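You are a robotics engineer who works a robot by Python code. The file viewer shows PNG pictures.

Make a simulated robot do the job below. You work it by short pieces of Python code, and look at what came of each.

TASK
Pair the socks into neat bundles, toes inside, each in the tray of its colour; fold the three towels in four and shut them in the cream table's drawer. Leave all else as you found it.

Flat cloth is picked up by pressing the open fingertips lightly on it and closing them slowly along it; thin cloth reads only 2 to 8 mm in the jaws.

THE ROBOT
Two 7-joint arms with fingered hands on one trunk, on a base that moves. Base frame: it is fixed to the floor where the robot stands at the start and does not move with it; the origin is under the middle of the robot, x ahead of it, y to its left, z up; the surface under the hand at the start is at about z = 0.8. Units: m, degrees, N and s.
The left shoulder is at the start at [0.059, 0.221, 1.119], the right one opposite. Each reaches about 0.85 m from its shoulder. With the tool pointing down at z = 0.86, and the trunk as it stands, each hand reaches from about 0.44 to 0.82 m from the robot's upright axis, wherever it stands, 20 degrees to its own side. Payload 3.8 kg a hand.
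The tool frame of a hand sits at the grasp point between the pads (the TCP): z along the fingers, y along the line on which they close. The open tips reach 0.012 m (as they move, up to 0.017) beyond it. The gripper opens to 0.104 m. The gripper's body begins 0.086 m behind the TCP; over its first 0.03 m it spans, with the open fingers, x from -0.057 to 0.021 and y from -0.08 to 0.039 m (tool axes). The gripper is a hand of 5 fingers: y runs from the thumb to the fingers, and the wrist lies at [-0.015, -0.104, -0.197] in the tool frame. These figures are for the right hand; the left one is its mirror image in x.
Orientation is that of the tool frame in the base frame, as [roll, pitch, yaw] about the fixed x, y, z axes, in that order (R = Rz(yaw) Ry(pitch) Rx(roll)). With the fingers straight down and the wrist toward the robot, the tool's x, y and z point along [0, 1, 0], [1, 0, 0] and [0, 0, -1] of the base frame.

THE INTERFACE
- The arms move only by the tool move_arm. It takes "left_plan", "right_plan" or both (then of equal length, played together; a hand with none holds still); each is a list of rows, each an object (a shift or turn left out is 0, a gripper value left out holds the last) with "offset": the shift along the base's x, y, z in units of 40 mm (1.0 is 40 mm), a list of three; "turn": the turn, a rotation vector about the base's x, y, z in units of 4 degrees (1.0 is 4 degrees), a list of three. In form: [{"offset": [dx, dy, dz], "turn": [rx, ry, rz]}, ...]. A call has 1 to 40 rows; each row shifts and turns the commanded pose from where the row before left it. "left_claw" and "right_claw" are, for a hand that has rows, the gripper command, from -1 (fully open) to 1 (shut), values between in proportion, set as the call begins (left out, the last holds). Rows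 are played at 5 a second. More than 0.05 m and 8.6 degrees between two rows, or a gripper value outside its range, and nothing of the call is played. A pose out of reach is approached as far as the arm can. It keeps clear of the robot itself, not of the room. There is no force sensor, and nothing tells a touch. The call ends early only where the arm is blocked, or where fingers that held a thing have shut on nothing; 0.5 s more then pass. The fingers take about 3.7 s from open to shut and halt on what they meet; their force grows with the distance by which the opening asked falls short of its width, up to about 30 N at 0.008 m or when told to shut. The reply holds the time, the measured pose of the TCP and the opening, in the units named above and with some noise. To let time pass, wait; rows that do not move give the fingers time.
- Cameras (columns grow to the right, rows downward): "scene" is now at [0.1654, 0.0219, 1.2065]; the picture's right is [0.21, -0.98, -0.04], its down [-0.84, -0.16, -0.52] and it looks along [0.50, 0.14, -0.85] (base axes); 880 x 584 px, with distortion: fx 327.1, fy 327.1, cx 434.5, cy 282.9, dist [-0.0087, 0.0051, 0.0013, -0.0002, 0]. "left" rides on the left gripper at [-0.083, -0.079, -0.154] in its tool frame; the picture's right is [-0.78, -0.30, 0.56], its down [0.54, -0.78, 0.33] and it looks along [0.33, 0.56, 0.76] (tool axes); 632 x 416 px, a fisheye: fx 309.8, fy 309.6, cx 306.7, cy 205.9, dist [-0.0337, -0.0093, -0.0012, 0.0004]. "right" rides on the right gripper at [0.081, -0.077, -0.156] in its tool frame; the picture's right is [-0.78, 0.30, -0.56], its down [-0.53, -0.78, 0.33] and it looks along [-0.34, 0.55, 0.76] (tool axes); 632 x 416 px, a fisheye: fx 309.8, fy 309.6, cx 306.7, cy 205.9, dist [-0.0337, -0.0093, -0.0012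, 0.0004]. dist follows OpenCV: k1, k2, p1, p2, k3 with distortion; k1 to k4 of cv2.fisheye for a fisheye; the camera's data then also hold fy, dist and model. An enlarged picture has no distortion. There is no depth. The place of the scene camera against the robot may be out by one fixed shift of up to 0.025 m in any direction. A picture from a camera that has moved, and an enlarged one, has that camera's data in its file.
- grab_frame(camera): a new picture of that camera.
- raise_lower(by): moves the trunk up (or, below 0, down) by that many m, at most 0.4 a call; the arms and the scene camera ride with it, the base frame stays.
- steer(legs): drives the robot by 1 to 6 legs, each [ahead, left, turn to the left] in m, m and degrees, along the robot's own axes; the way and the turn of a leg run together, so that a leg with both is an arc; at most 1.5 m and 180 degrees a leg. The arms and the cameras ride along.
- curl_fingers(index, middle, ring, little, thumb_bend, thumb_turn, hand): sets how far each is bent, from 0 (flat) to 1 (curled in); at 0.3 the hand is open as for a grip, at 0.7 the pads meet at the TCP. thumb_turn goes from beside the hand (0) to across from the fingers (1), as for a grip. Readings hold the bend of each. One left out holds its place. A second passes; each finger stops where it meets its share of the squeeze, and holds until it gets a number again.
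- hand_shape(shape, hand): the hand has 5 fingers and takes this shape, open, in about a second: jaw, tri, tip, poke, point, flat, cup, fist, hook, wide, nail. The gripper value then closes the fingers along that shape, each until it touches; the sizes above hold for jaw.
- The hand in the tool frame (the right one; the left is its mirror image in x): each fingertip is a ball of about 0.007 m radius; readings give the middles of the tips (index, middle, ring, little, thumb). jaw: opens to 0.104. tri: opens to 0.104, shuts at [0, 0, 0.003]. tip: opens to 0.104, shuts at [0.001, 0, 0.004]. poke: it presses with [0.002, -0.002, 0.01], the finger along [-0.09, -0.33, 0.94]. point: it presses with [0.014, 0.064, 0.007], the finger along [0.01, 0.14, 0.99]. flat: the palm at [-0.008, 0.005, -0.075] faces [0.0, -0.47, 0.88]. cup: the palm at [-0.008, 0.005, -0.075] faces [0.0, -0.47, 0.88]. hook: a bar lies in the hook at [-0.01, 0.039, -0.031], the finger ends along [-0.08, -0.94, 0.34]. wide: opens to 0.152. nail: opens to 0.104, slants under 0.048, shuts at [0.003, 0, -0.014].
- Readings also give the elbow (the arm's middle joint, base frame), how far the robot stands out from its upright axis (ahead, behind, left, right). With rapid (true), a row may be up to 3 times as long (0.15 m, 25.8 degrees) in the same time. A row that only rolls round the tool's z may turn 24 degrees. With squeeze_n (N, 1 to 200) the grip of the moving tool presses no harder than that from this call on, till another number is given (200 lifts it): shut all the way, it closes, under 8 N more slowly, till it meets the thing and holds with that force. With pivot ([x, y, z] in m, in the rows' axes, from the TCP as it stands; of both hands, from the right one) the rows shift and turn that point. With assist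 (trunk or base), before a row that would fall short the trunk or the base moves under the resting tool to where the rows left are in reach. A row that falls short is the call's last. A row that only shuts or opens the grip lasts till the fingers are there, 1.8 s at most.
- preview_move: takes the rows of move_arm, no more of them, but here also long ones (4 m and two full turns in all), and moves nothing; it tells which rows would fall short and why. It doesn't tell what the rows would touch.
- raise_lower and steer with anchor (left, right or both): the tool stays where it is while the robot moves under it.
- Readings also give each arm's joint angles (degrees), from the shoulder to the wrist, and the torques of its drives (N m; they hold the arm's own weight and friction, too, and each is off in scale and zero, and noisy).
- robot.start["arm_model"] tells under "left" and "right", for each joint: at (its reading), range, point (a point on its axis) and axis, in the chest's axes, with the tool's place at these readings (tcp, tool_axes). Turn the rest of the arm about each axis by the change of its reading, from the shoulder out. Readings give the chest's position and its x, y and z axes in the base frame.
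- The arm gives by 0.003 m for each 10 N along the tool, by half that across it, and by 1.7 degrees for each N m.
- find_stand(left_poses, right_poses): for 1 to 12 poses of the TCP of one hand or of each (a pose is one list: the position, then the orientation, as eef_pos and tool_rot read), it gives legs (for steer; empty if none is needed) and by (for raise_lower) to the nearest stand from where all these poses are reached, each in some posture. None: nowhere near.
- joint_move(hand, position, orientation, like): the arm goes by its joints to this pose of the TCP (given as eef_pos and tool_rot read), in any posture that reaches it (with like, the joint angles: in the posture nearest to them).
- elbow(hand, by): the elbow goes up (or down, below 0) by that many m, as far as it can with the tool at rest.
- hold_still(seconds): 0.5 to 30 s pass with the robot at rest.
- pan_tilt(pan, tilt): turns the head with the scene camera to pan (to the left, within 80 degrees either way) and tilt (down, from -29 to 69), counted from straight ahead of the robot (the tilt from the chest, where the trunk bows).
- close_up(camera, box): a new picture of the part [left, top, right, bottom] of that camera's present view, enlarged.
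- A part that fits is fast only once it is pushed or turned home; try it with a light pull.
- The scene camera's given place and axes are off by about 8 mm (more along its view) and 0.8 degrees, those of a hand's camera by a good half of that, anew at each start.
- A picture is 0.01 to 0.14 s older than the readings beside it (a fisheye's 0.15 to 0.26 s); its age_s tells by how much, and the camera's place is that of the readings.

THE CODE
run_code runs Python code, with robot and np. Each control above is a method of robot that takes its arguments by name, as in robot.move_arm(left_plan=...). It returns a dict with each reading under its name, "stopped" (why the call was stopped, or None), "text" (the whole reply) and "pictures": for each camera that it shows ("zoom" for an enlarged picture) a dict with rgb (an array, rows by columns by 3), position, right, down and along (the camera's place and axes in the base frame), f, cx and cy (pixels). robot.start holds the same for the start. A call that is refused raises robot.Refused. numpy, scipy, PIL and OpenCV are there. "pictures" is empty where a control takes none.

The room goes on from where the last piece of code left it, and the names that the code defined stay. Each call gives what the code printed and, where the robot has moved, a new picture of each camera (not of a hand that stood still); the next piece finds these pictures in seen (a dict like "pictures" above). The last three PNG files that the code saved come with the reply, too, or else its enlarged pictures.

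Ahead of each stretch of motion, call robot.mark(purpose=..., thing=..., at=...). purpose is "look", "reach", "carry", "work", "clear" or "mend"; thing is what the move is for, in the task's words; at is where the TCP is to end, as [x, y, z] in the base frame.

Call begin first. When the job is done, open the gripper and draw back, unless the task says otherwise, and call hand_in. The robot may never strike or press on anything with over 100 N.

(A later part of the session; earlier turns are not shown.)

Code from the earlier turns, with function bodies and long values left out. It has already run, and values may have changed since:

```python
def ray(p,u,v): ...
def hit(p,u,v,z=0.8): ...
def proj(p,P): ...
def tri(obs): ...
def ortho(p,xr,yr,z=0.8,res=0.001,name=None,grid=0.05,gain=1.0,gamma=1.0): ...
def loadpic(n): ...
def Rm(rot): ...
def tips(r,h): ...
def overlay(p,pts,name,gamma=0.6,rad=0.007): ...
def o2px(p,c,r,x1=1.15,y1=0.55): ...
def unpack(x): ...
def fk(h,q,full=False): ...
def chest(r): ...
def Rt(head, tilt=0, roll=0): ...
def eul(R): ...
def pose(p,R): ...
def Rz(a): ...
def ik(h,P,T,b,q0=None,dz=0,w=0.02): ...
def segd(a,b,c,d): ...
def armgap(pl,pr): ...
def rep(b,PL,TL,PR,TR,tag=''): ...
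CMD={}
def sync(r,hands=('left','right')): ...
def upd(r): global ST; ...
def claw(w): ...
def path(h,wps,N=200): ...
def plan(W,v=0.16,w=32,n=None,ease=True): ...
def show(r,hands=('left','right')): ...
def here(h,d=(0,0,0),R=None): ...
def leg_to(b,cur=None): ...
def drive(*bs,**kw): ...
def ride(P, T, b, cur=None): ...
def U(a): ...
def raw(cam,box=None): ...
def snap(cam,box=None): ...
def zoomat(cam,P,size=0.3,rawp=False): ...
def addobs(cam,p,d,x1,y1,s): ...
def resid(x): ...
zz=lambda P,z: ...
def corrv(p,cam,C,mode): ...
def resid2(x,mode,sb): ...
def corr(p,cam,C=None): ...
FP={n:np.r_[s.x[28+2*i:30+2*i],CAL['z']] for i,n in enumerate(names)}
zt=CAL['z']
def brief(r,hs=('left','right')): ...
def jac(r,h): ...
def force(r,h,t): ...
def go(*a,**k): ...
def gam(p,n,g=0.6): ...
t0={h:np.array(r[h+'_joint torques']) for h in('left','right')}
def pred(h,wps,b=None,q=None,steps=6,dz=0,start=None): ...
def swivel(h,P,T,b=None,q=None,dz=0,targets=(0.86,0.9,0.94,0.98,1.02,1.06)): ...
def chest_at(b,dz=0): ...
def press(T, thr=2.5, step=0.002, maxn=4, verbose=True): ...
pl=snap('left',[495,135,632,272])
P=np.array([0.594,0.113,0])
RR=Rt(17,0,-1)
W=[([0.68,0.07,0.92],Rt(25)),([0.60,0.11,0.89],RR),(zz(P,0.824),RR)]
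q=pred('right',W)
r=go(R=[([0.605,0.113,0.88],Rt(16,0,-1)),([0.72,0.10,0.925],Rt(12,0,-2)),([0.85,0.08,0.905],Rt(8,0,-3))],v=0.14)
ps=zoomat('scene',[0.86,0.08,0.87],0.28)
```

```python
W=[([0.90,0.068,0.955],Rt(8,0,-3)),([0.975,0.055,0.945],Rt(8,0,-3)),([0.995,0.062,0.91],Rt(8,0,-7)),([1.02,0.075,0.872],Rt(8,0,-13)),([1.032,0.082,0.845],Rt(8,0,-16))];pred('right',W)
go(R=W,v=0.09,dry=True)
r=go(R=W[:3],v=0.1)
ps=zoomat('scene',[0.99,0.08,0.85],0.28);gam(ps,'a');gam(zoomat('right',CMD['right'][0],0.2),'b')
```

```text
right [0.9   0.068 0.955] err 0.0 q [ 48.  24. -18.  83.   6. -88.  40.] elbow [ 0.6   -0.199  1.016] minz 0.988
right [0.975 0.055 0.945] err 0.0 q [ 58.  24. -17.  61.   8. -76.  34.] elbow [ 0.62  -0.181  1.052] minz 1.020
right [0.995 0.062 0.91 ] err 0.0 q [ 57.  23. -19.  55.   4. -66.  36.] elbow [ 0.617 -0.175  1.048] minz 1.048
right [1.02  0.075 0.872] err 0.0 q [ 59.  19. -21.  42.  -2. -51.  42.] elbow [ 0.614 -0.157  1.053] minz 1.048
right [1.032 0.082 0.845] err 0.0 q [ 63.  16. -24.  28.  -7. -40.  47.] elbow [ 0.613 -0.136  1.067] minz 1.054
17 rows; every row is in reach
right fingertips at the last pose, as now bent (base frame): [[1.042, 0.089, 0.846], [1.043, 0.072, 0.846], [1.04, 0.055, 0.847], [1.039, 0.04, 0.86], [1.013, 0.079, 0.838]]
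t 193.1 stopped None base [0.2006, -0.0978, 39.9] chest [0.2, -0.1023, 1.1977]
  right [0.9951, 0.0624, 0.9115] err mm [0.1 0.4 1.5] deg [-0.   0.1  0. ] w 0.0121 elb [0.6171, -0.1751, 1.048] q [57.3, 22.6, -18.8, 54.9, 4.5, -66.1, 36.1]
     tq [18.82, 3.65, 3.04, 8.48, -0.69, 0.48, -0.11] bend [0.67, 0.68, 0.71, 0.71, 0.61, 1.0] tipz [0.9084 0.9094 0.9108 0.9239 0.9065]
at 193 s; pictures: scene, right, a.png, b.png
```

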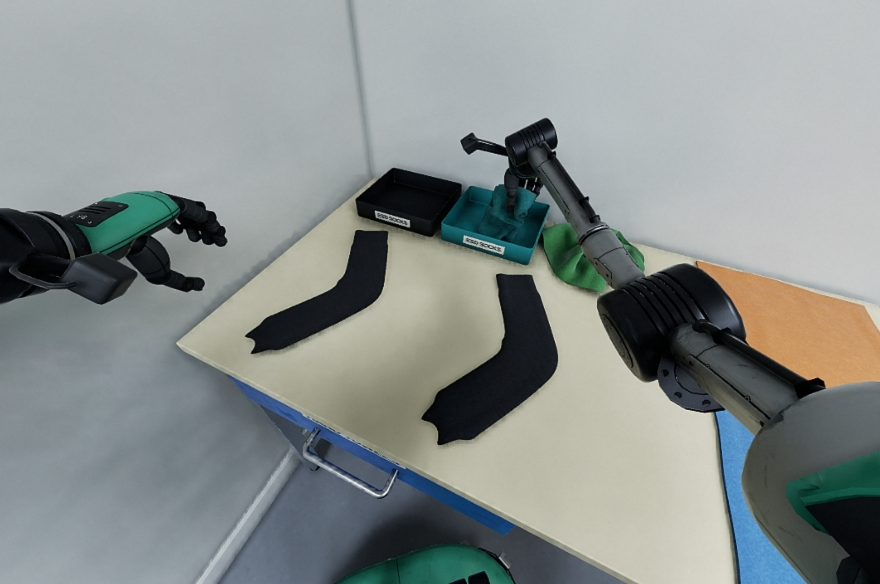

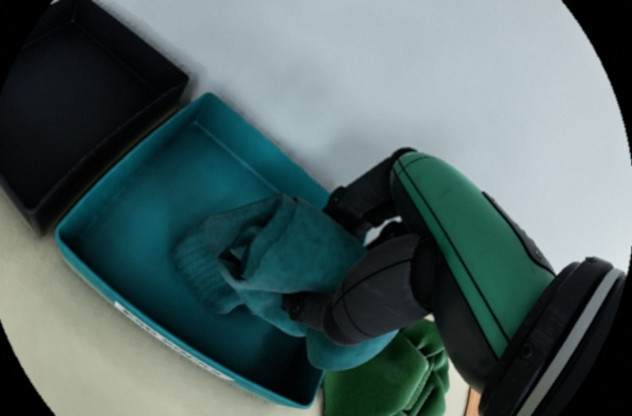

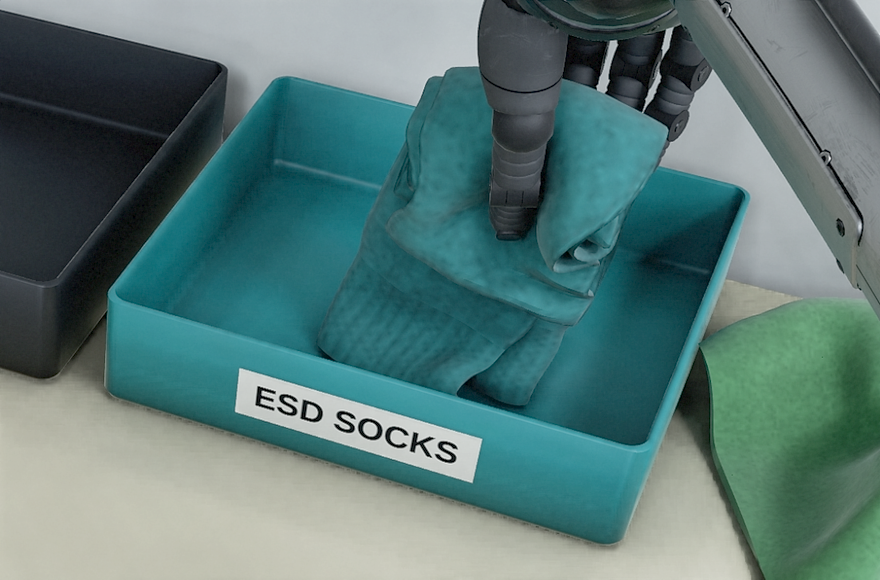

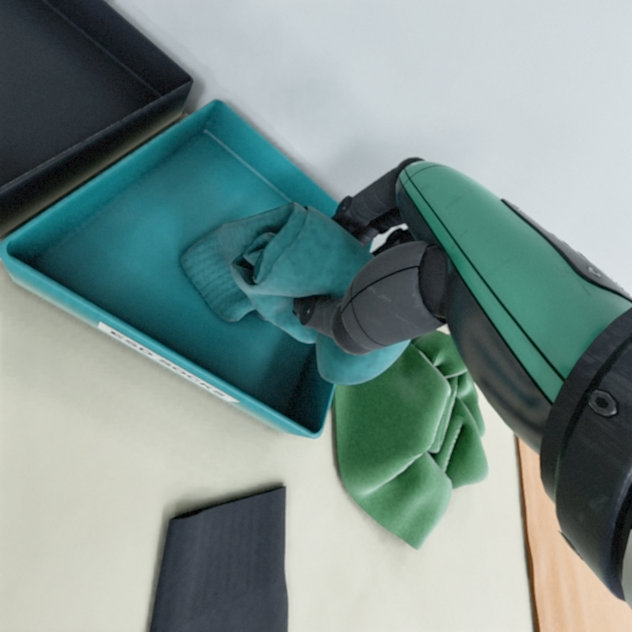

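```python
r=go(R=[([1.02,0.077,0.875],Rt(8,0,-13)),([1.032,0.086,0.843],Rt(8,0,-16))],v=0.06)
ps=zoomat('scene',[1.01,0.085,0.84],0.24);gam(ps,'a');gam(zoomat('right',CMD['right'][0],0.18),'b')
```

```text
t 195.2 stopped None base [0.2006, -0.0978, 39.9] chest [0.2, -0.1022, 1.1977]
  right [1.0321, 0.0861, 0.8452] err mm [0.1 0.1 2.2] deg [ 0.  -0.1  0. ] w 0.0121 elb [0.6131, -0.1309, 1.0703] q [64.0, 15.6, -23.6, 27.1, -8.1, -39.9, 47.5]
     tq [19.88, 2.21, 1.32, 8.42, -0.69, 0.44, -0.1] bend [0.67, 0.68, 0.71, 0.71, 0.61, 1.0] tipz [0.8439 0.8446 0.8453 0.8581 0.837 ]
at 196 s; pictures: scene, right, a.png, b.png
```

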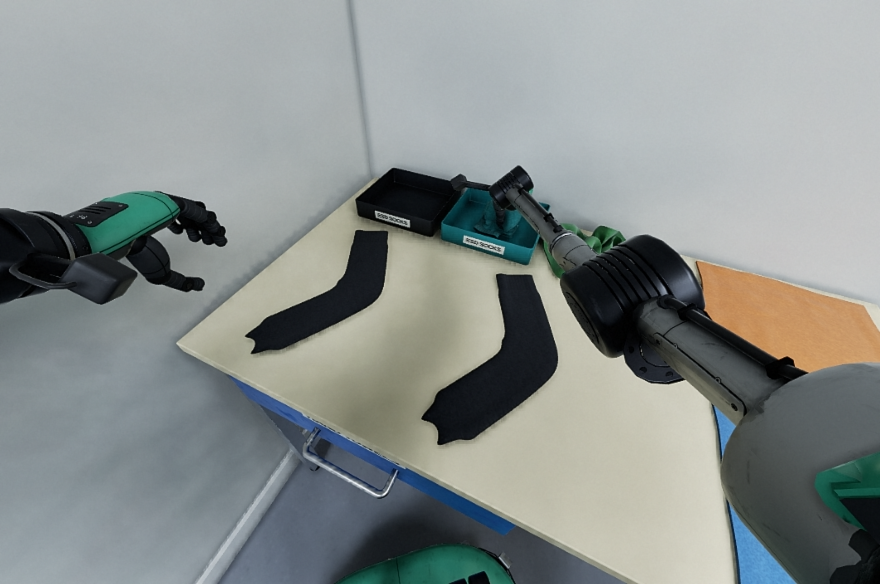

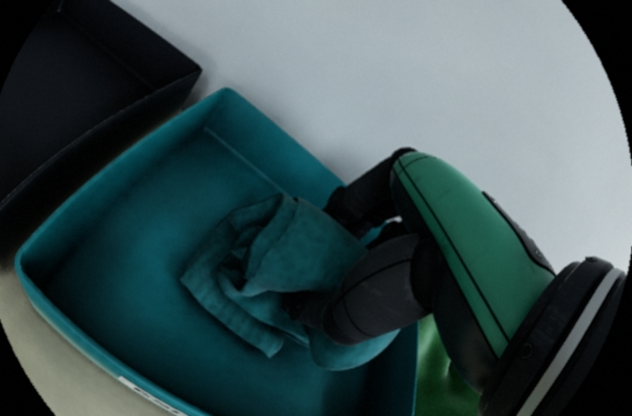

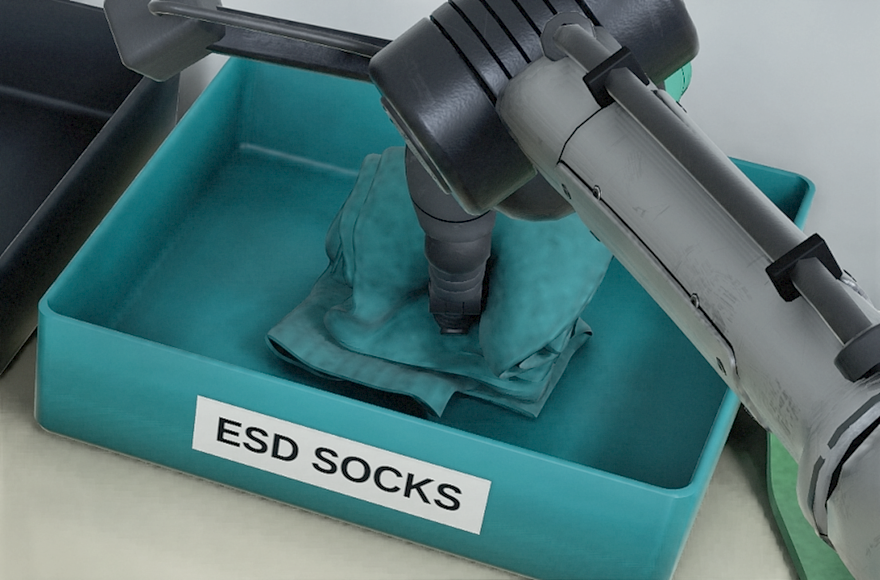

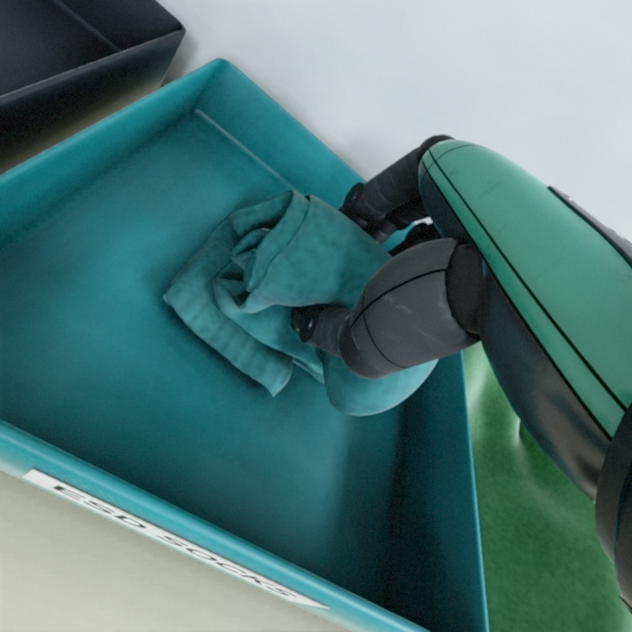

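```python
robot.mark(purpose='clear',thing='teal sock bundle',at=[0.90,0.03,0.95])
r=go(R=[([1.012,0.083,0.844],Rt(8,0,-9))],rw=0.062,n=10,ease=False,quiet=True);brief(r,['right'])
r=go(R=[([1.005,0.082,0.895],Rt(8,0,-9)),([0.90,0.02,0.95],Rt(20,0,-3))],v=0.14)
ps=zoomat('scene',[1.01,0.085,0.84],0.24);gam(ps,'a');gam(zoomat('right',[1.01,0.085,0.83],0.16),'b');gam(zoomat('left',[1.01,0.085,0.83],0.2),'c')
```

```text
r cmdz 0.8440 z 0.8454 rot [-0.   0.1 -0. ] w 0.062 tq [19.92, 1.89, 1.61, 8.73, -0.68, 0.56, -0.12] tipz [0.0039, 0.004, 0.0016, -0.0118, 0.003]
t 200.2 stopped None base [0.2006, -0.0978, 39.9] chest [0.1999, -0.1023, 1.198]
  right [0.8999, 0.0197, 0.952] err mm [-0.1 -0.3  2. ] deg [ 0.2 -0.2 -0. ] w 0.062 elb [0.597, -0.2569, 1.006] q [39.6, 32.8, -11.2, 91.3, 18.8, -83.3, 27.7]
     tq [15.95, 4.55, 4.49, 7.06, -0.47, 0.5, -0.2] bend [0.46, 0.47, 0.46, 0.46, 0.46, 1.0] tipz [0.9503 0.9502 0.9526 0.9661 0.9467]
at 200 s; pictures: scene, right, a.png, b.png, c.png
```

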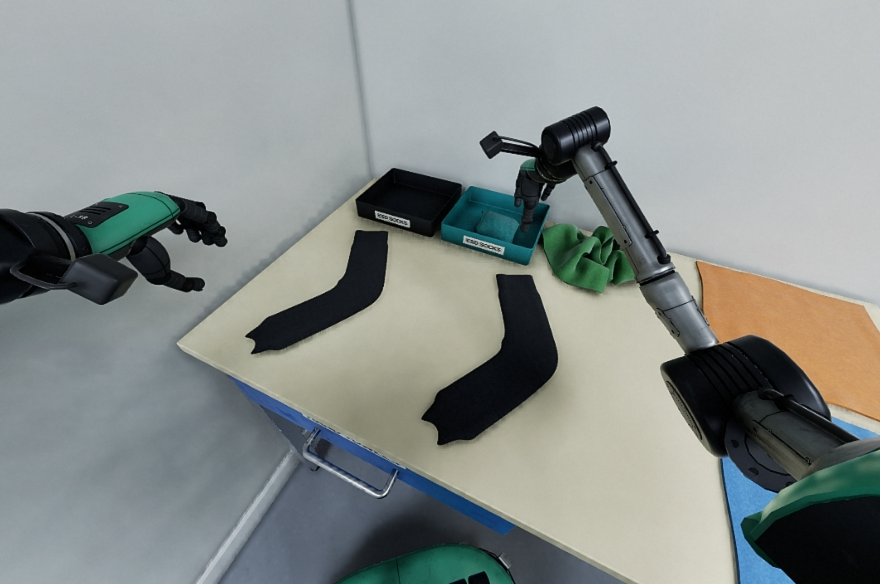

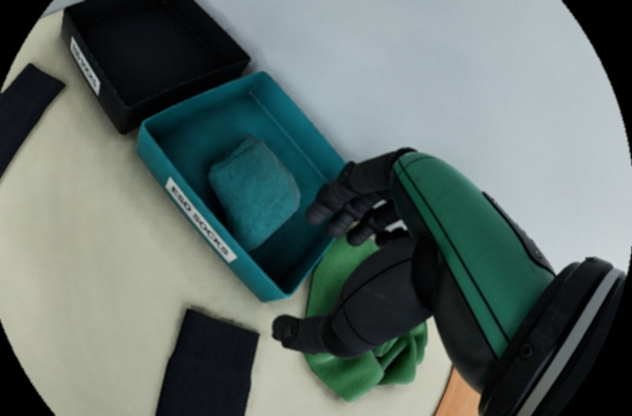

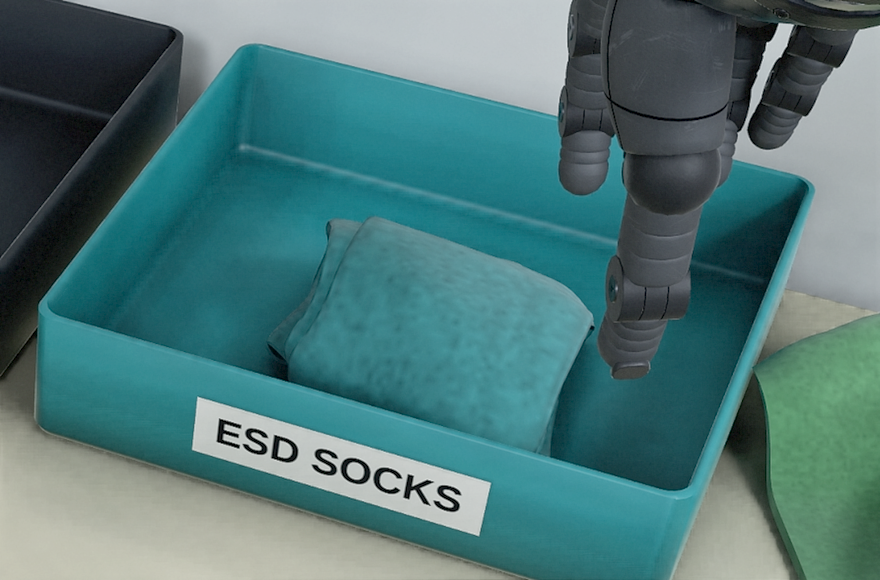

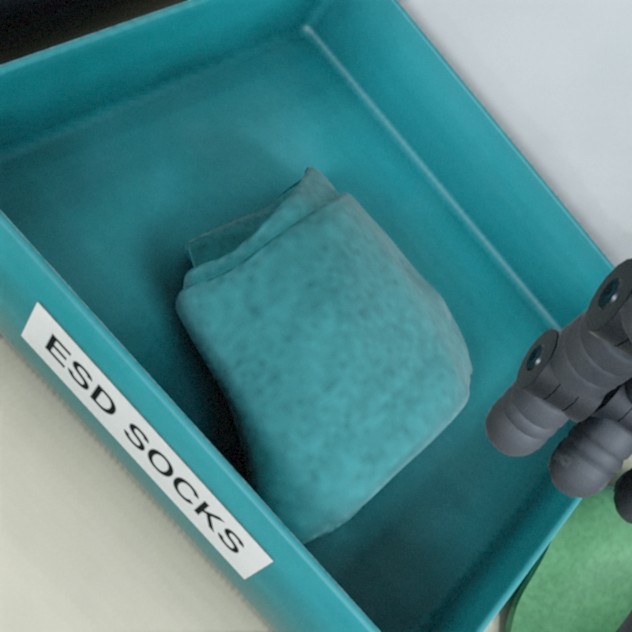

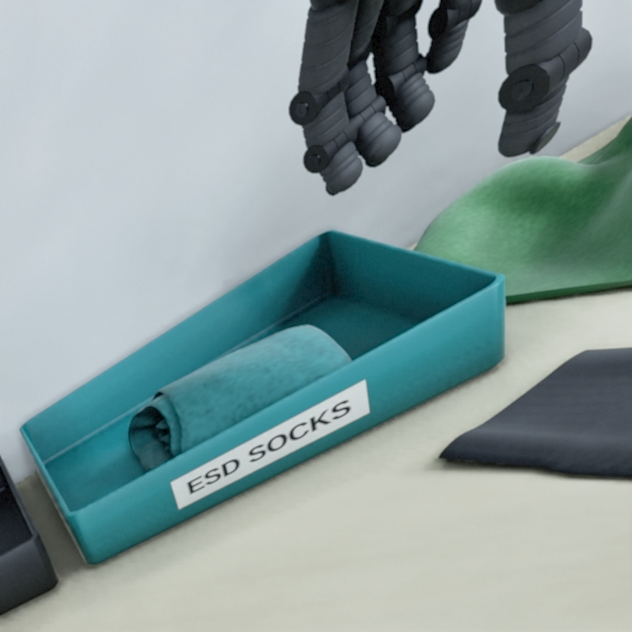

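```python
robot.mark(purpose='reach',thing='black sock',at=[0.69,0.275,0.81])
P=np.array([0.688,0.276,0]);RL=Rt(0,0,-1)
W=[([0.60,0.30,0.93],Rt(6,0,-8)),(zz(P,0.86),RL),(zz(P,0.828),RL)];pred('left',W)
r=go(L=W,lw=0.06,v=0.17)
r=press({'left':(zz(P,0.8105),RL)},thr=1.5,step=0.0015)
robot.mark(purpose='carry',thing='black sock',at=[0.688,0.105,0.81])
r=go(L=[here('left',[0,-0.168,0])],v=0.09)
print(force(r,'left',t0['left']))
ortho(snap('scene'),(0.4,1.0),(-0.2,0.45),z=zt,name='o0.png',gamma=0.6);
```

```text
left [0.6  0.3  0.93] err 0.0 q [ 54.  34. -52. 101.  45. -62.  18.] elbow [0.148 0.334 1.04 ] minz 1.040
left [0.688 0.276 0.86 ] err 0.0 q [ 61.  13. -59.  67.  49. -57.   3.] elbow [0.251 0.285 1.045] minz 1.038
left [0.688 0.276 0.828] err 0.0 q [ 59.  12. -59.  64.  48. -53.   2.] elbow [0.251 0.277 1.036] minz 1.036
t 202.8 stopped None base [0.2006, -0.0978, 39.9] chest [0.2002, -0.1022, 1.1976]
  left [0.6879, 0.2752, 0.8279] err mm [-0.1 -0.8 -0.1] deg [-0.1  0.  -0.1] w 0.0586 elb [0.251, 0.2789, 1.037] q [59.9, 12.4, -60.4, 64.1, 49.0, -53.0, 2.2]
     tq [16.07, -1.59, 5.62, 5.5, 0.09, 0.72, 0.14] bend [0.47, 0.47, 0.47, 0.47, 0.48, 1.0] tipz [0.824  0.825  0.8279 0.84   0.8239]
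  press {'left': (0.8105, 0.4, 0.6)}
  press {'left': (0.809, 2.4, 1.6)}
t 207.3 stopped None base [0.2006, -0.0978, 39.9] chest [0.2, -0.1022, 1.1979]
  left [0.6877, 0.1067, 0.8102] err mm [-0.3 -1.3  1.2] deg [ 0.2 -0.1 -0.1] w 0.0363 elb [0.2669, 0.2261, 1.0051] q [52.9, 2.8, -68.0, 75.4, 28.3, -59.0, 26.0]
     tq [13.14, -4.22, 4.79, 5.71, 0.07, 0.52, 0.06] bend [0.56, 0.57, 0.61, 0.6, 0.56, 1.0] tipz [0.8065 0.8064 0.8109 0.8221 0.8074]
[ 0.7307  0.9089 -2.1504]
at 207 s; pictures: scene, left, o0.png
```

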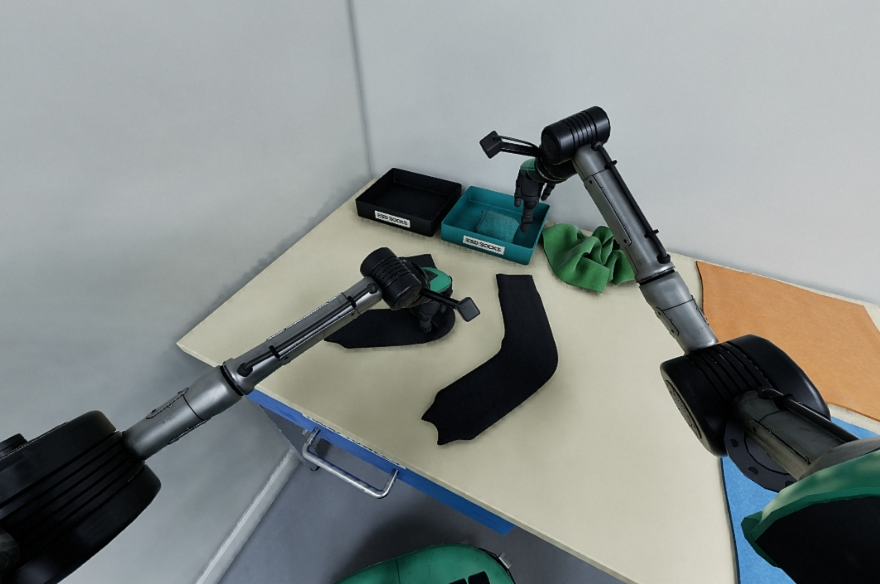

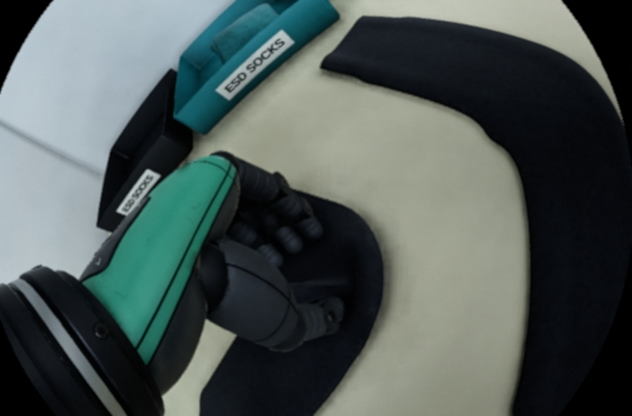

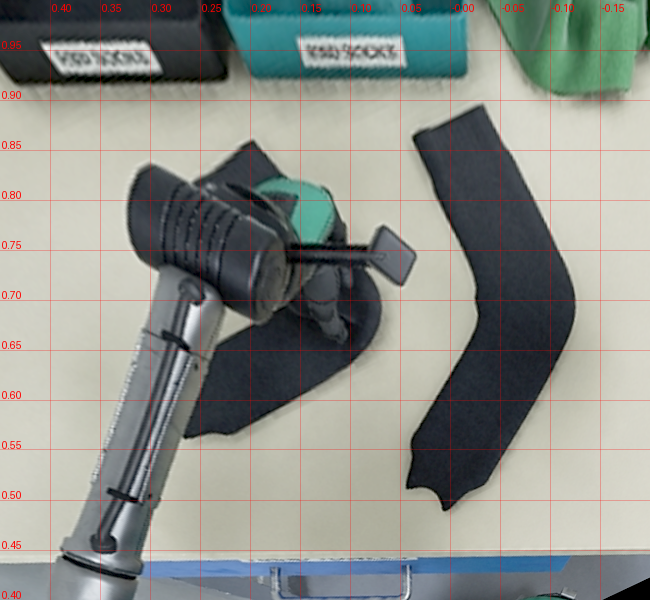

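```python
robot.mark(purpose='mend',thing='black sock',at=[0.688,0.172,0.81])
r=go(L=[here('left',[0,0.066,0.0003])],lw=0.066,v=0.05)
ortho(snap('scene'),(0.4,1.0),(-0.2,0.45),z=zt,name='o0.png',gamma=0.6);gam(snap('left'),'a',0.5)
```

```text
t 209.7 stopped None base [0.2006, -0.0978, 39.9] chest [0.2, -0.1024, 1.1979]
  left [0.6878, 0.1727, 0.81] err mm [-0.2 -1.3  0.7] deg [ 0.2 -0.2 -0.1] w 0.0375 elb [0.256, 0.2499, 1.0119] q [54.5, 7.6, -64.7, 72.7, 35.2, -55.6, 17.7]
     tq [14.38, -2.83, 4.84, 5.26, -0.08, 0.39, 0.11] bend [0.56, 0.56, 0.6, 0.6, 0.55, 1.0] tipz [0.8063 0.8069 0.8107 0.8232 0.808 ]
at 210 s; pictures: scene, left, o0.png, a.png
```

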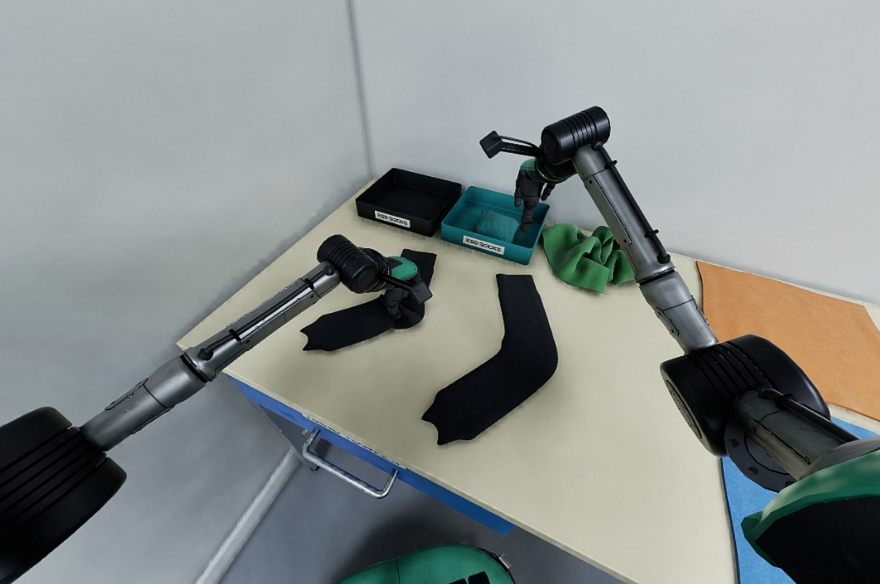

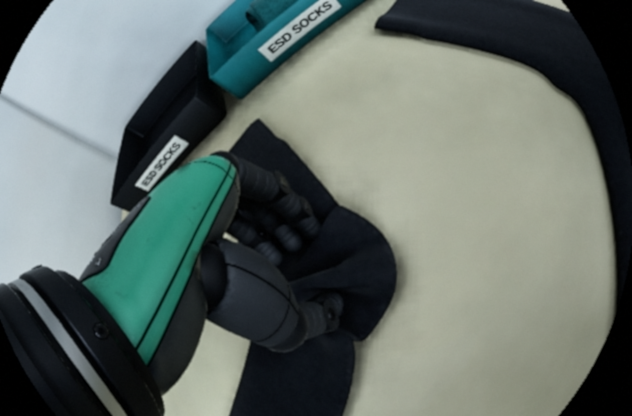

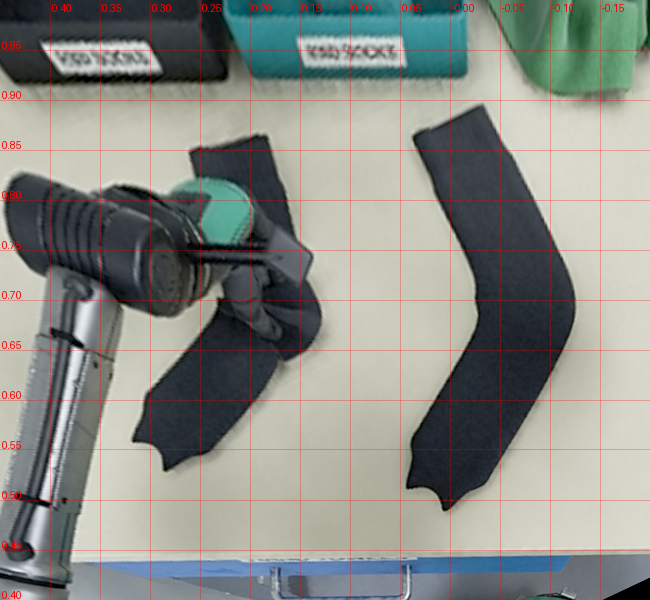

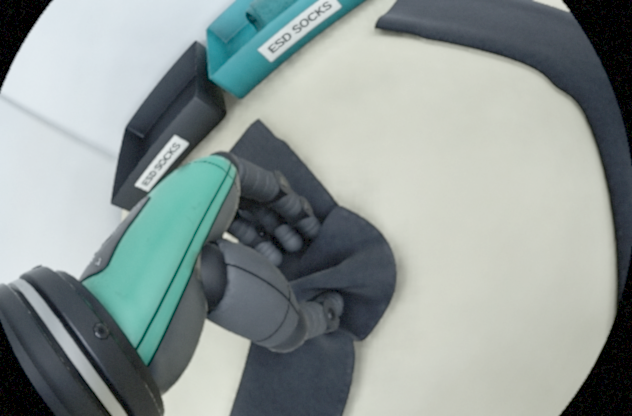

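```python
robot.mark(purpose='reach',thing='black sock',at=[0.57,0.275,0.81])
WL=[here('left',[0,0,0.03]),([0.63,0.225,0.87],Rt(-20,0,-1)),([0.575,0.265,0.865],Rt(-38,0,-1))]
WR=[([0.895,0.04,0.945],Rt(20,0,-3)),([0.86,0.14,0.92],Rt(15,0,-1)),([0.83,0.205,0.875],Rt(13,0,-1))]
pred('left',WL);pred('right',WR)
r=go(L=WL,R=WR,lw=0.04,rw=0.04,v=0.14)
p=zoomat('scene',[0.70,0.22,0.81],0.45);gam(p,'a',0.5)
ortho(p,(0.48,0.92),(0.08,0.40),z=zt,name='o0.png',gamma=0.5,res=0.0006,grid=0.02);
ortho(snap('left'),(0.48,0.92),(0.08,0.40),z=zt,name='o1.png',gamma=0.5,res=0.0006,grid=0.02);
```

```text
left [0.688 0.174 0.839] err 0.0 q [ 56.   8. -64.  76.  37. -59.  18.] elbow [0.258 0.256 1.021] minz 1.014
left [0.63  0.225 0.87 ] err 0.0 q [ 57.  22. -59.  84.  61. -61. -12.] elbow [0.207 0.306 1.033] minz 1.022
left [0.575 0.265 0.865] err 0.0 q [ 55.  30. -55.  84.  79. -67. -40.] elbow [0.171 0.326 1.037] minz 1.034
right [0.895 0.04  0.945] err 0.0 q [ 41.  30. -14.  89.  17. -83.  29.] elbow [ 0.597 -0.243  1.005] minz 1.005
right [0.86 0.14 0.92] err 0.0 q [ 50.  17. -23.  77.   5. -84.  40.] elbow [ 0.587 -0.163  1.012] minz 1.004
right [0.83  0.205 0.875] err 0.0 q [ 53.   8. -29.  64.  -2. -79.  49.] elbow [ 0.567 -0.116  1.017] minz 1.012
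t 212.2 stopped None base [0.2006, -0.0978, 39.9] chest [0.2, -0.1021, 1.1979]
  left [0.5744, 0.2641, 0.8647] err mm [-0.6 -0.9 -0.3] deg [-0.  -0.4 -0.1] w 0.0391 elb [0.169, 0.328, 1.04] q [55.8, 30.6, -55.9, 84.7, 79.3, -65.8, -40.3]
     tq [14.52, 0.96, 6.92, 4.37, 0.8, 0.45, 0.06] bend [0.55, 0.54, 0.55, 0.55, 0.55, 1.0] tipz [0.8611 0.8616 0.8661 0.8777 0.861 ]
  right [0.83, 0.2051, 0.8766] err mm [0.  0.1 1.6] deg [-0.1 -0.2  0. ] w 0.0391 elb [0.574, -0.121, 1.022] q [54.1, 9.9, -32.8, 64.0, 1.3, -78.9, 51.0]
     tq [18.44, 0.0, 3.5, 8.06, -0.75, 0.35, -0.16] bend [0.55, 0.55, 0.54, 0.55, 0.55, 1.0] tipz [0.8732 0.8739 0.876  0.8885 0.8728]
at 212 s; pictures: scene, right, left, a.png, o0.png, o1.png
```

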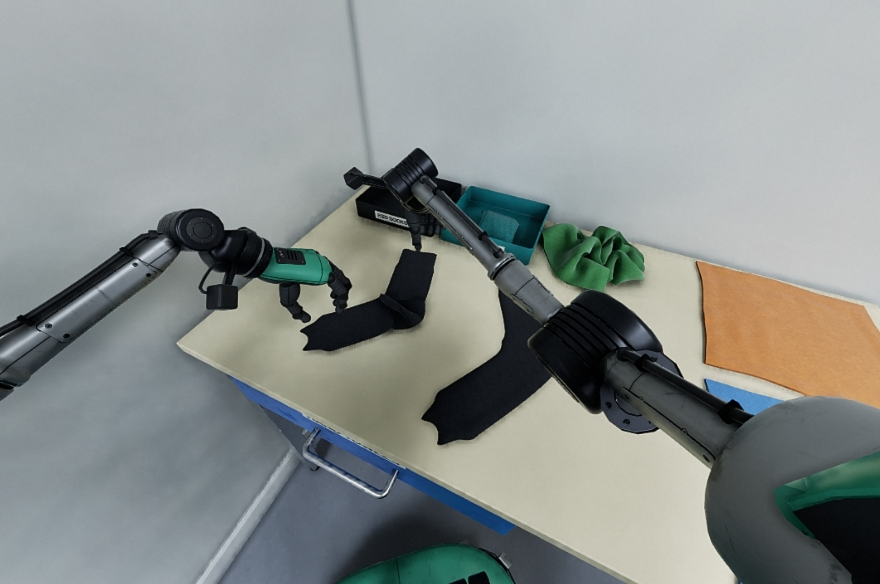

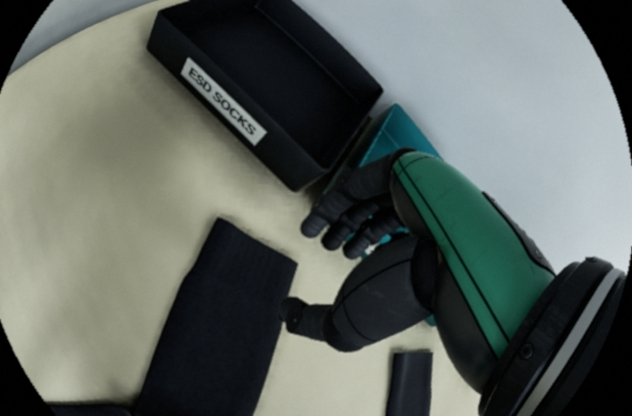

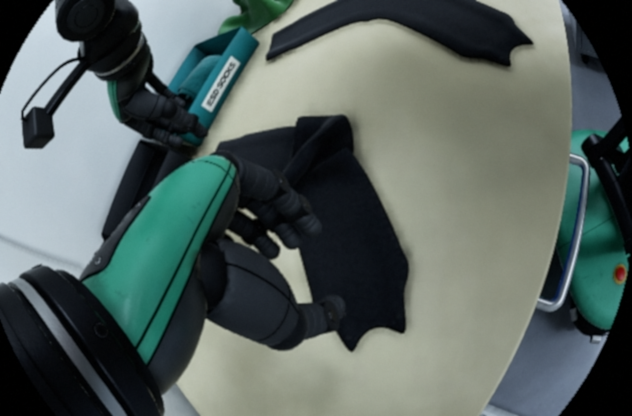

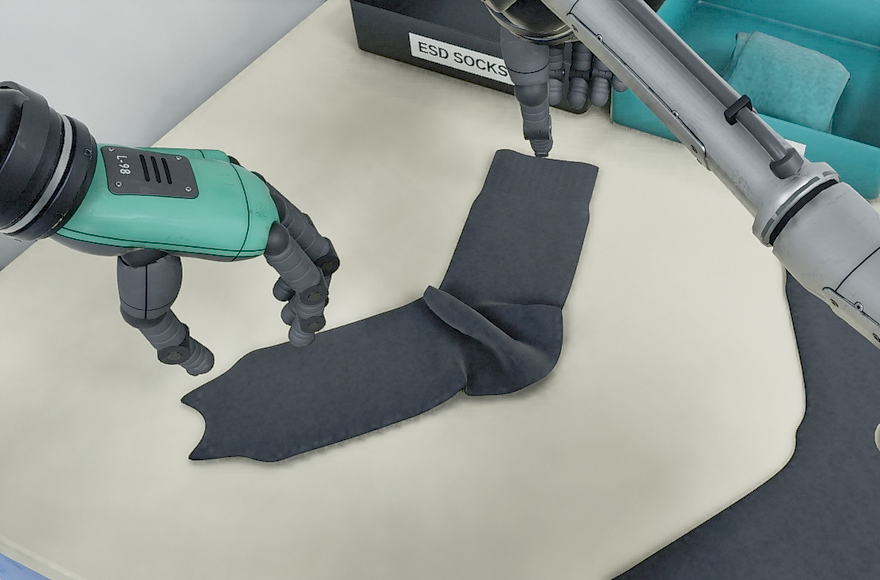

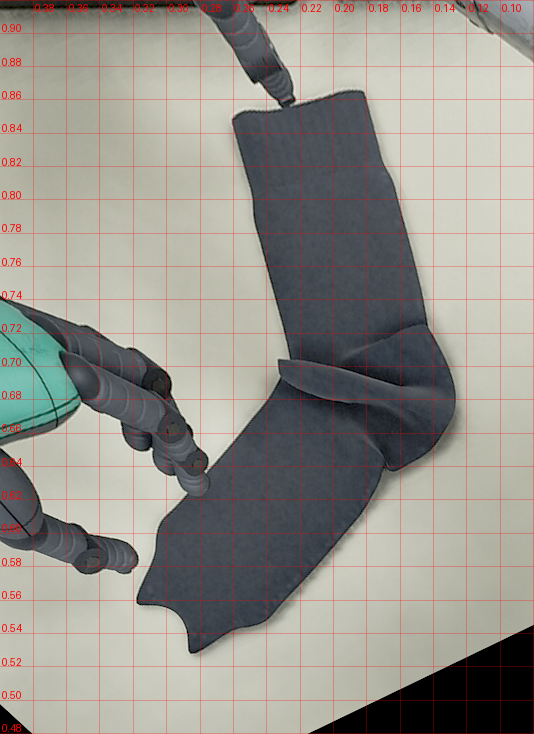

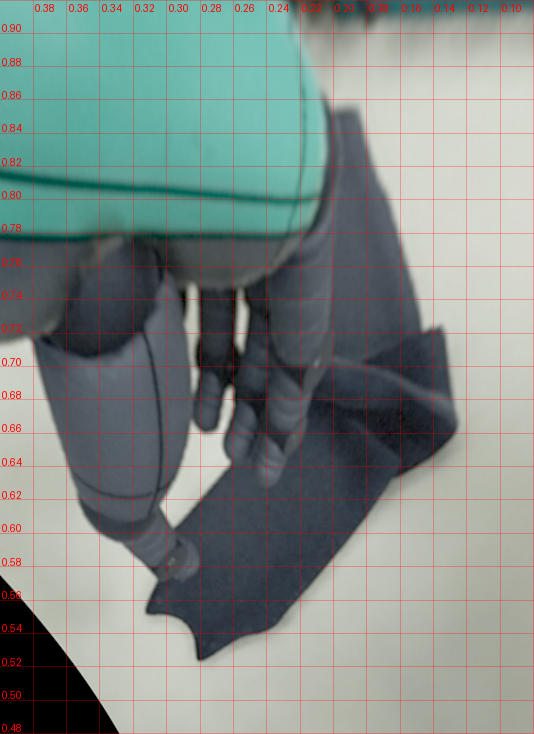

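```python
toeA=np.array([0.542,0.299,0]);cuffA=np.array([0.857,0.221,0])
PL=toeA+U(-43)*0.051+U(47)*(-0.005);PR=cuffA-U(12)*0.039+U(102)*0.006
RL=Rt(-43,0,-1);RR=Rt(12,0,-1)
r=go(L=[(zz(PL,0.828),RL)],R=[(zz(PR,0.834),RR)],v=0.08,quiet=True)
r=press({'left':(zz(PL,0.8085),RL),'right':(zz(PR,0.8135),RR)})
r=go(L=[here('left',U(-43)*0.018)],R=[here('right',-U(12)*0.018)],lw=0,rw=0,n=8,ease=False,quiet=True);brief(r)
toeC=(FP['CtL']+FP['CtR'])/2;cuffC=(FP['CcL']+FP['CcR'])/2
TL=toeC+U(-27)*0.081+U(63)*(-0.005);TR=cuffC-U(23)*0.047+U(113)*0.006
print(TL,TR,np.linalg.norm(TL-TR))
robot.mark(purpose='carry',thing='black sock',at=[float(TR[0]),float(TR[1]),0.825])
dy=0.21
r=go(L=[here('left',[0,0,0.04]),(zz(TL+[0,dy,0],0.935),Rt(-27,0,-1))],R=[here('right',[0.004,0,0.04]),(zz(TR+[0,dy,0],0.94),Rt(23,0,-1))],v=0.1)
gam(snap('left'),'a',0.5);gam(zoomat('scene',[0.70,0.19,0.88],0.4),'b',0.5)
```

```text
press {'left': (0.8085, 5.5, 3.0), 'right': (0.8135, 3.7, 3.4)}
l cmdz 0.8085 z 0.812 rot [ 0.2 -0.4 -0.1] w 0.0 tq [11.52, 0.72, 3.58, 3.42, 0.29, 0.07, 0.04] tipz [0.0049, 0.0055, 0.001, -0.0113, 0.0041]
r cmdz 0.8135 z 0.8178 rot [-0.2 -0.2  0. ] w 0.0 tq [15.03, -1.24, 2.28, 6.38, -0.45, -0.1, -0.18] tipz [0.0051, 0.0053, 0.001, -0.012, 0.0041]
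[ 0.5732 -0.0179  0.8065] [ 0.8381 -0.0116  0.8065] 0.2649661561850067
t 219.4 stopped None base [0.2006, -0.0978, 39.9] chest [0.2001, -0.1024, 1.1979]
  left [0.5722, 0.1915, 0.9347] err mm [-1.  -0.6 -0.3] deg [ 0.3 -0.1 -0. ] w 0.0 elb [0.1729, 0.3329, 1.0491] q [58.5, 30.9, -57.3, 103.6, 66.3, -69.0, -8.2]
     tq [13.38, 0.31, 6.92, 4.06, 0.34, 0.56, 0.07] bend [0.68, 0.71, 0.72, 0.72, 0.7, 1.0] tipz [0.93   0.9293 0.9342 0.9462 0.9306]
  right [0.8382, 0.1977, 0.9419] err mm [ 0.1 -0.7  1.9] deg [-0.   0.  -0.2] w 0.0 elb [0.593, -0.1331, 1.037] q [57.1, 13.9, -29.9, 70.8, 9.8, -82.4, 38.2]
     tq [19.02, 0.18, 3.77, 7.73, -0.78, 0.51, -0.09] bend [0.66, 0.72, 0.72, 0.72, 0.7, 1.0] tipz [0.9375 0.9392 0.9409 0.9539 0.9381]
at 220 s; pictures: scene, right, left, a.png, b.png
```

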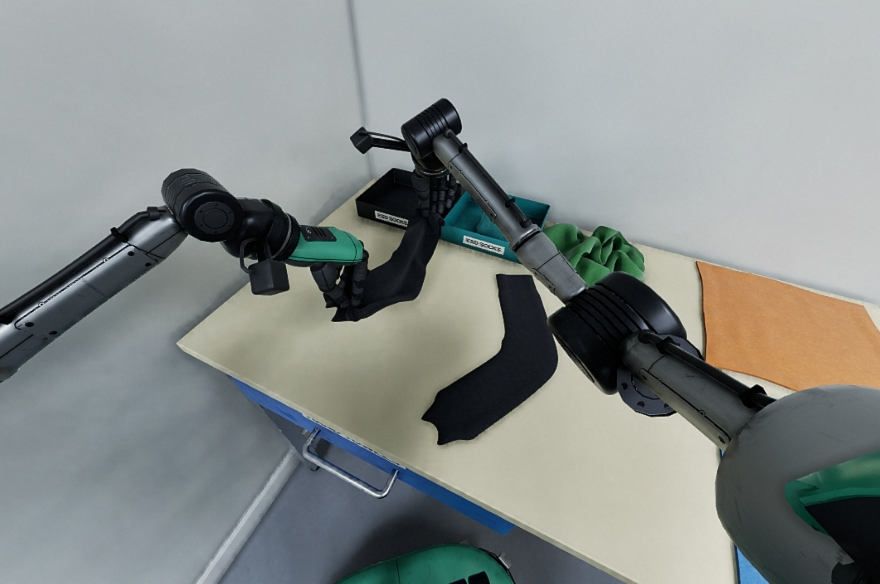

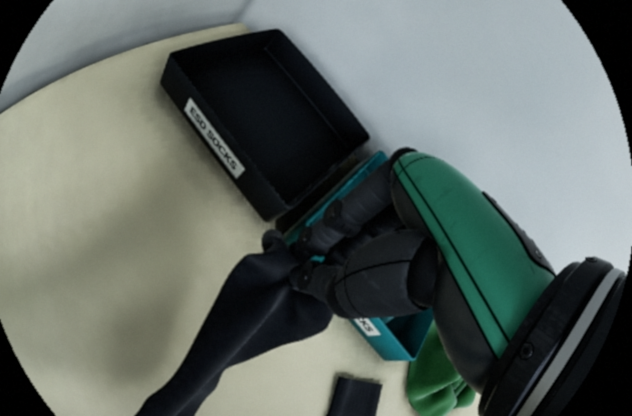

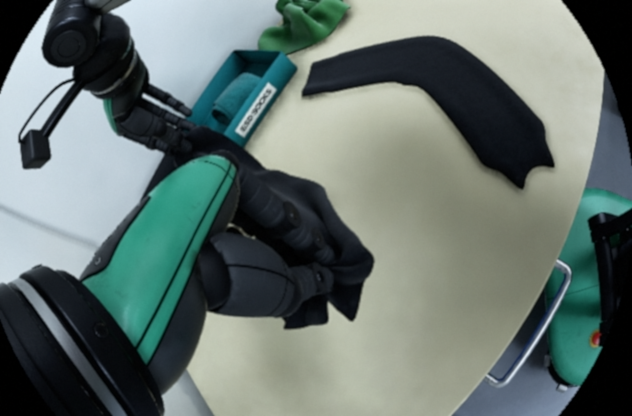

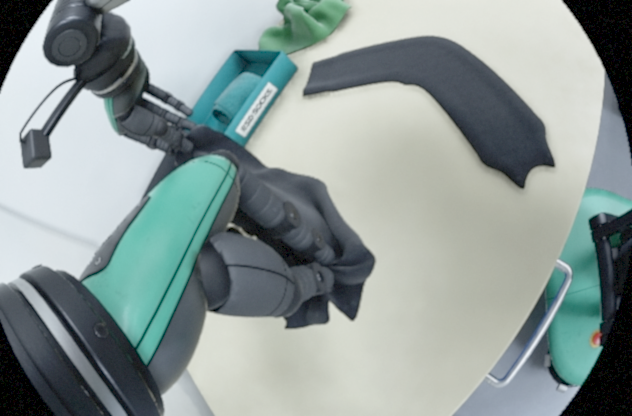

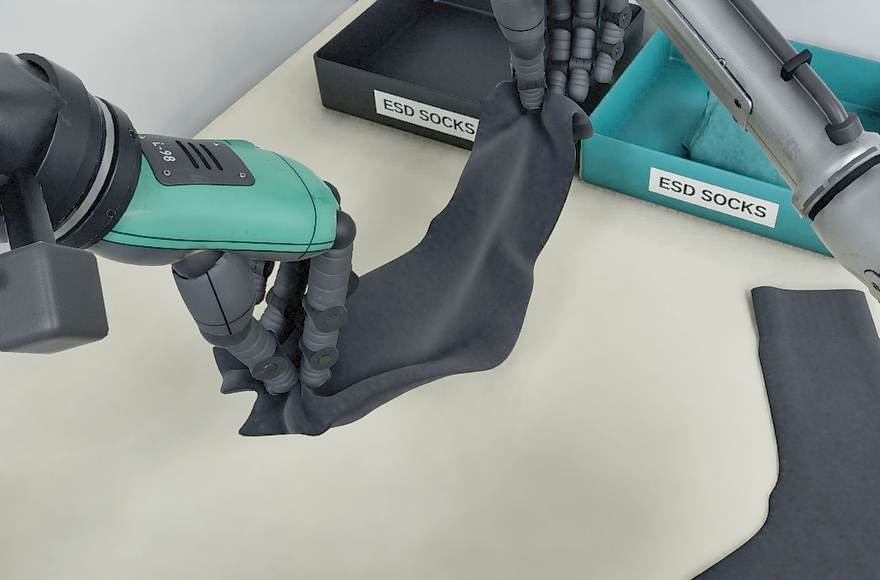

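```python
pz=zoomat('scene',[0.70,0.19,0.88],0.4);print(tri([(pz,505,362),(snap('left'),322,183)]))
r=drive((0.2,-0.30,40))
RL=Rt(-27,0,-1);RR=Rt(23,0,-1)
r=go(L=[(zz(TL+[0,-0.045,0],0.925),RL),(zz(TL+[0,-0.05,0],0.90),RL)],R=[(zz(TR+[0,-0.045,0],0.93),RR),(zz(TR+[0,-0.05,0],0.905),RR)],v=0.08)
gam(snap('left'),'a',0.5);pz=zoomat('scene',[0.70,-0.05,0.85],0.4);gam(pz,'b',0.5)
```

```text
(array([0.6875, 0.1423, 0.8494]), [0.003564944934653777, 0.0035649449346539185])
t 222.2 stopped None base [0.1988, -0.2995, 40.2] chest [0.2002, -0.301, 1.198]
  left [0.5728, -0.0069, 0.9344] err mm [0. 0. 0.] deg [0. 0. 0.] w 0.0 elb [0.173, 0.1321, 1.0492] q [58.5, 30.9, -57.3, 103.5, 66.4, -69.1, -8.4]
     tq [13.48, 0.27, 7.24, 4.11, 0.46, 0.65, 0.05] bend [0.68, 0.71, 0.72, 0.72, 0.7, 1.0] tipz [0.9298 0.929  0.9338 0.9458 0.9302]
  right [0.8384, -0.0012, 0.9408] err mm [0. 0. 0.] deg [0. 0. 0.] w 0.0 elb [0.5931, -0.3341, 1.037] q [57.0, 13.9, -29.9, 70.9, 9.8, -82.4, 38.3]
     tq [19.51, 0.23, 3.8, 7.39, -0.77, 0.36, -0.16] bend [0.66, 0.72, 0.72, 0.72, 0.7, 1.0] tipz [0.9364 0.9381 0.9398 0.9529 0.937 ]
t 225.0 stopped None base [0.1988, -0.3, 40.1] chest [0.2004, -0.3037, 1.198]
  left [0.5726, -0.0697, 0.9015] err mm [-0.6 -1.8  1.5] deg [ 0.2 -0.1 -0.1] w 0.0 elb [0.184, 0.113, 1.0281] q [55.0, 26.6, -62.4, 106.5, 57.2, -66.9, -0.8]
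     tq [13.19, -0.47, 6.81, 4.86, 0.31, 0.57, 0.07] bend [0.68, 0.71, 0.72, 0.72, 0.7, 1.0] tipz [0.8969 0.8961 0.901  0.913  0.8974]
  right [0.8378, -0.0635, 0.9058] err mm [-0.3 -1.9  0.8] deg [ 0.  -0.1 -0.3] w 0.0 elb [0.5881, -0.3918, 1.002] q [46.0, 21.7, -26.4, 83.2, 11.6, -81.8, 37.7]
     tq [17.48, 1.41, 4.22, 7.48, -0.67, 0.47, -0.14] bend [0.66, 0.72, 0.72, 0.72, 0.7, 1.0] tipz [0.9014 0.9031 0.9048 0.9178 0.902 ]
at 225 s; pictures: scene, right, left, a.png, b.png
```

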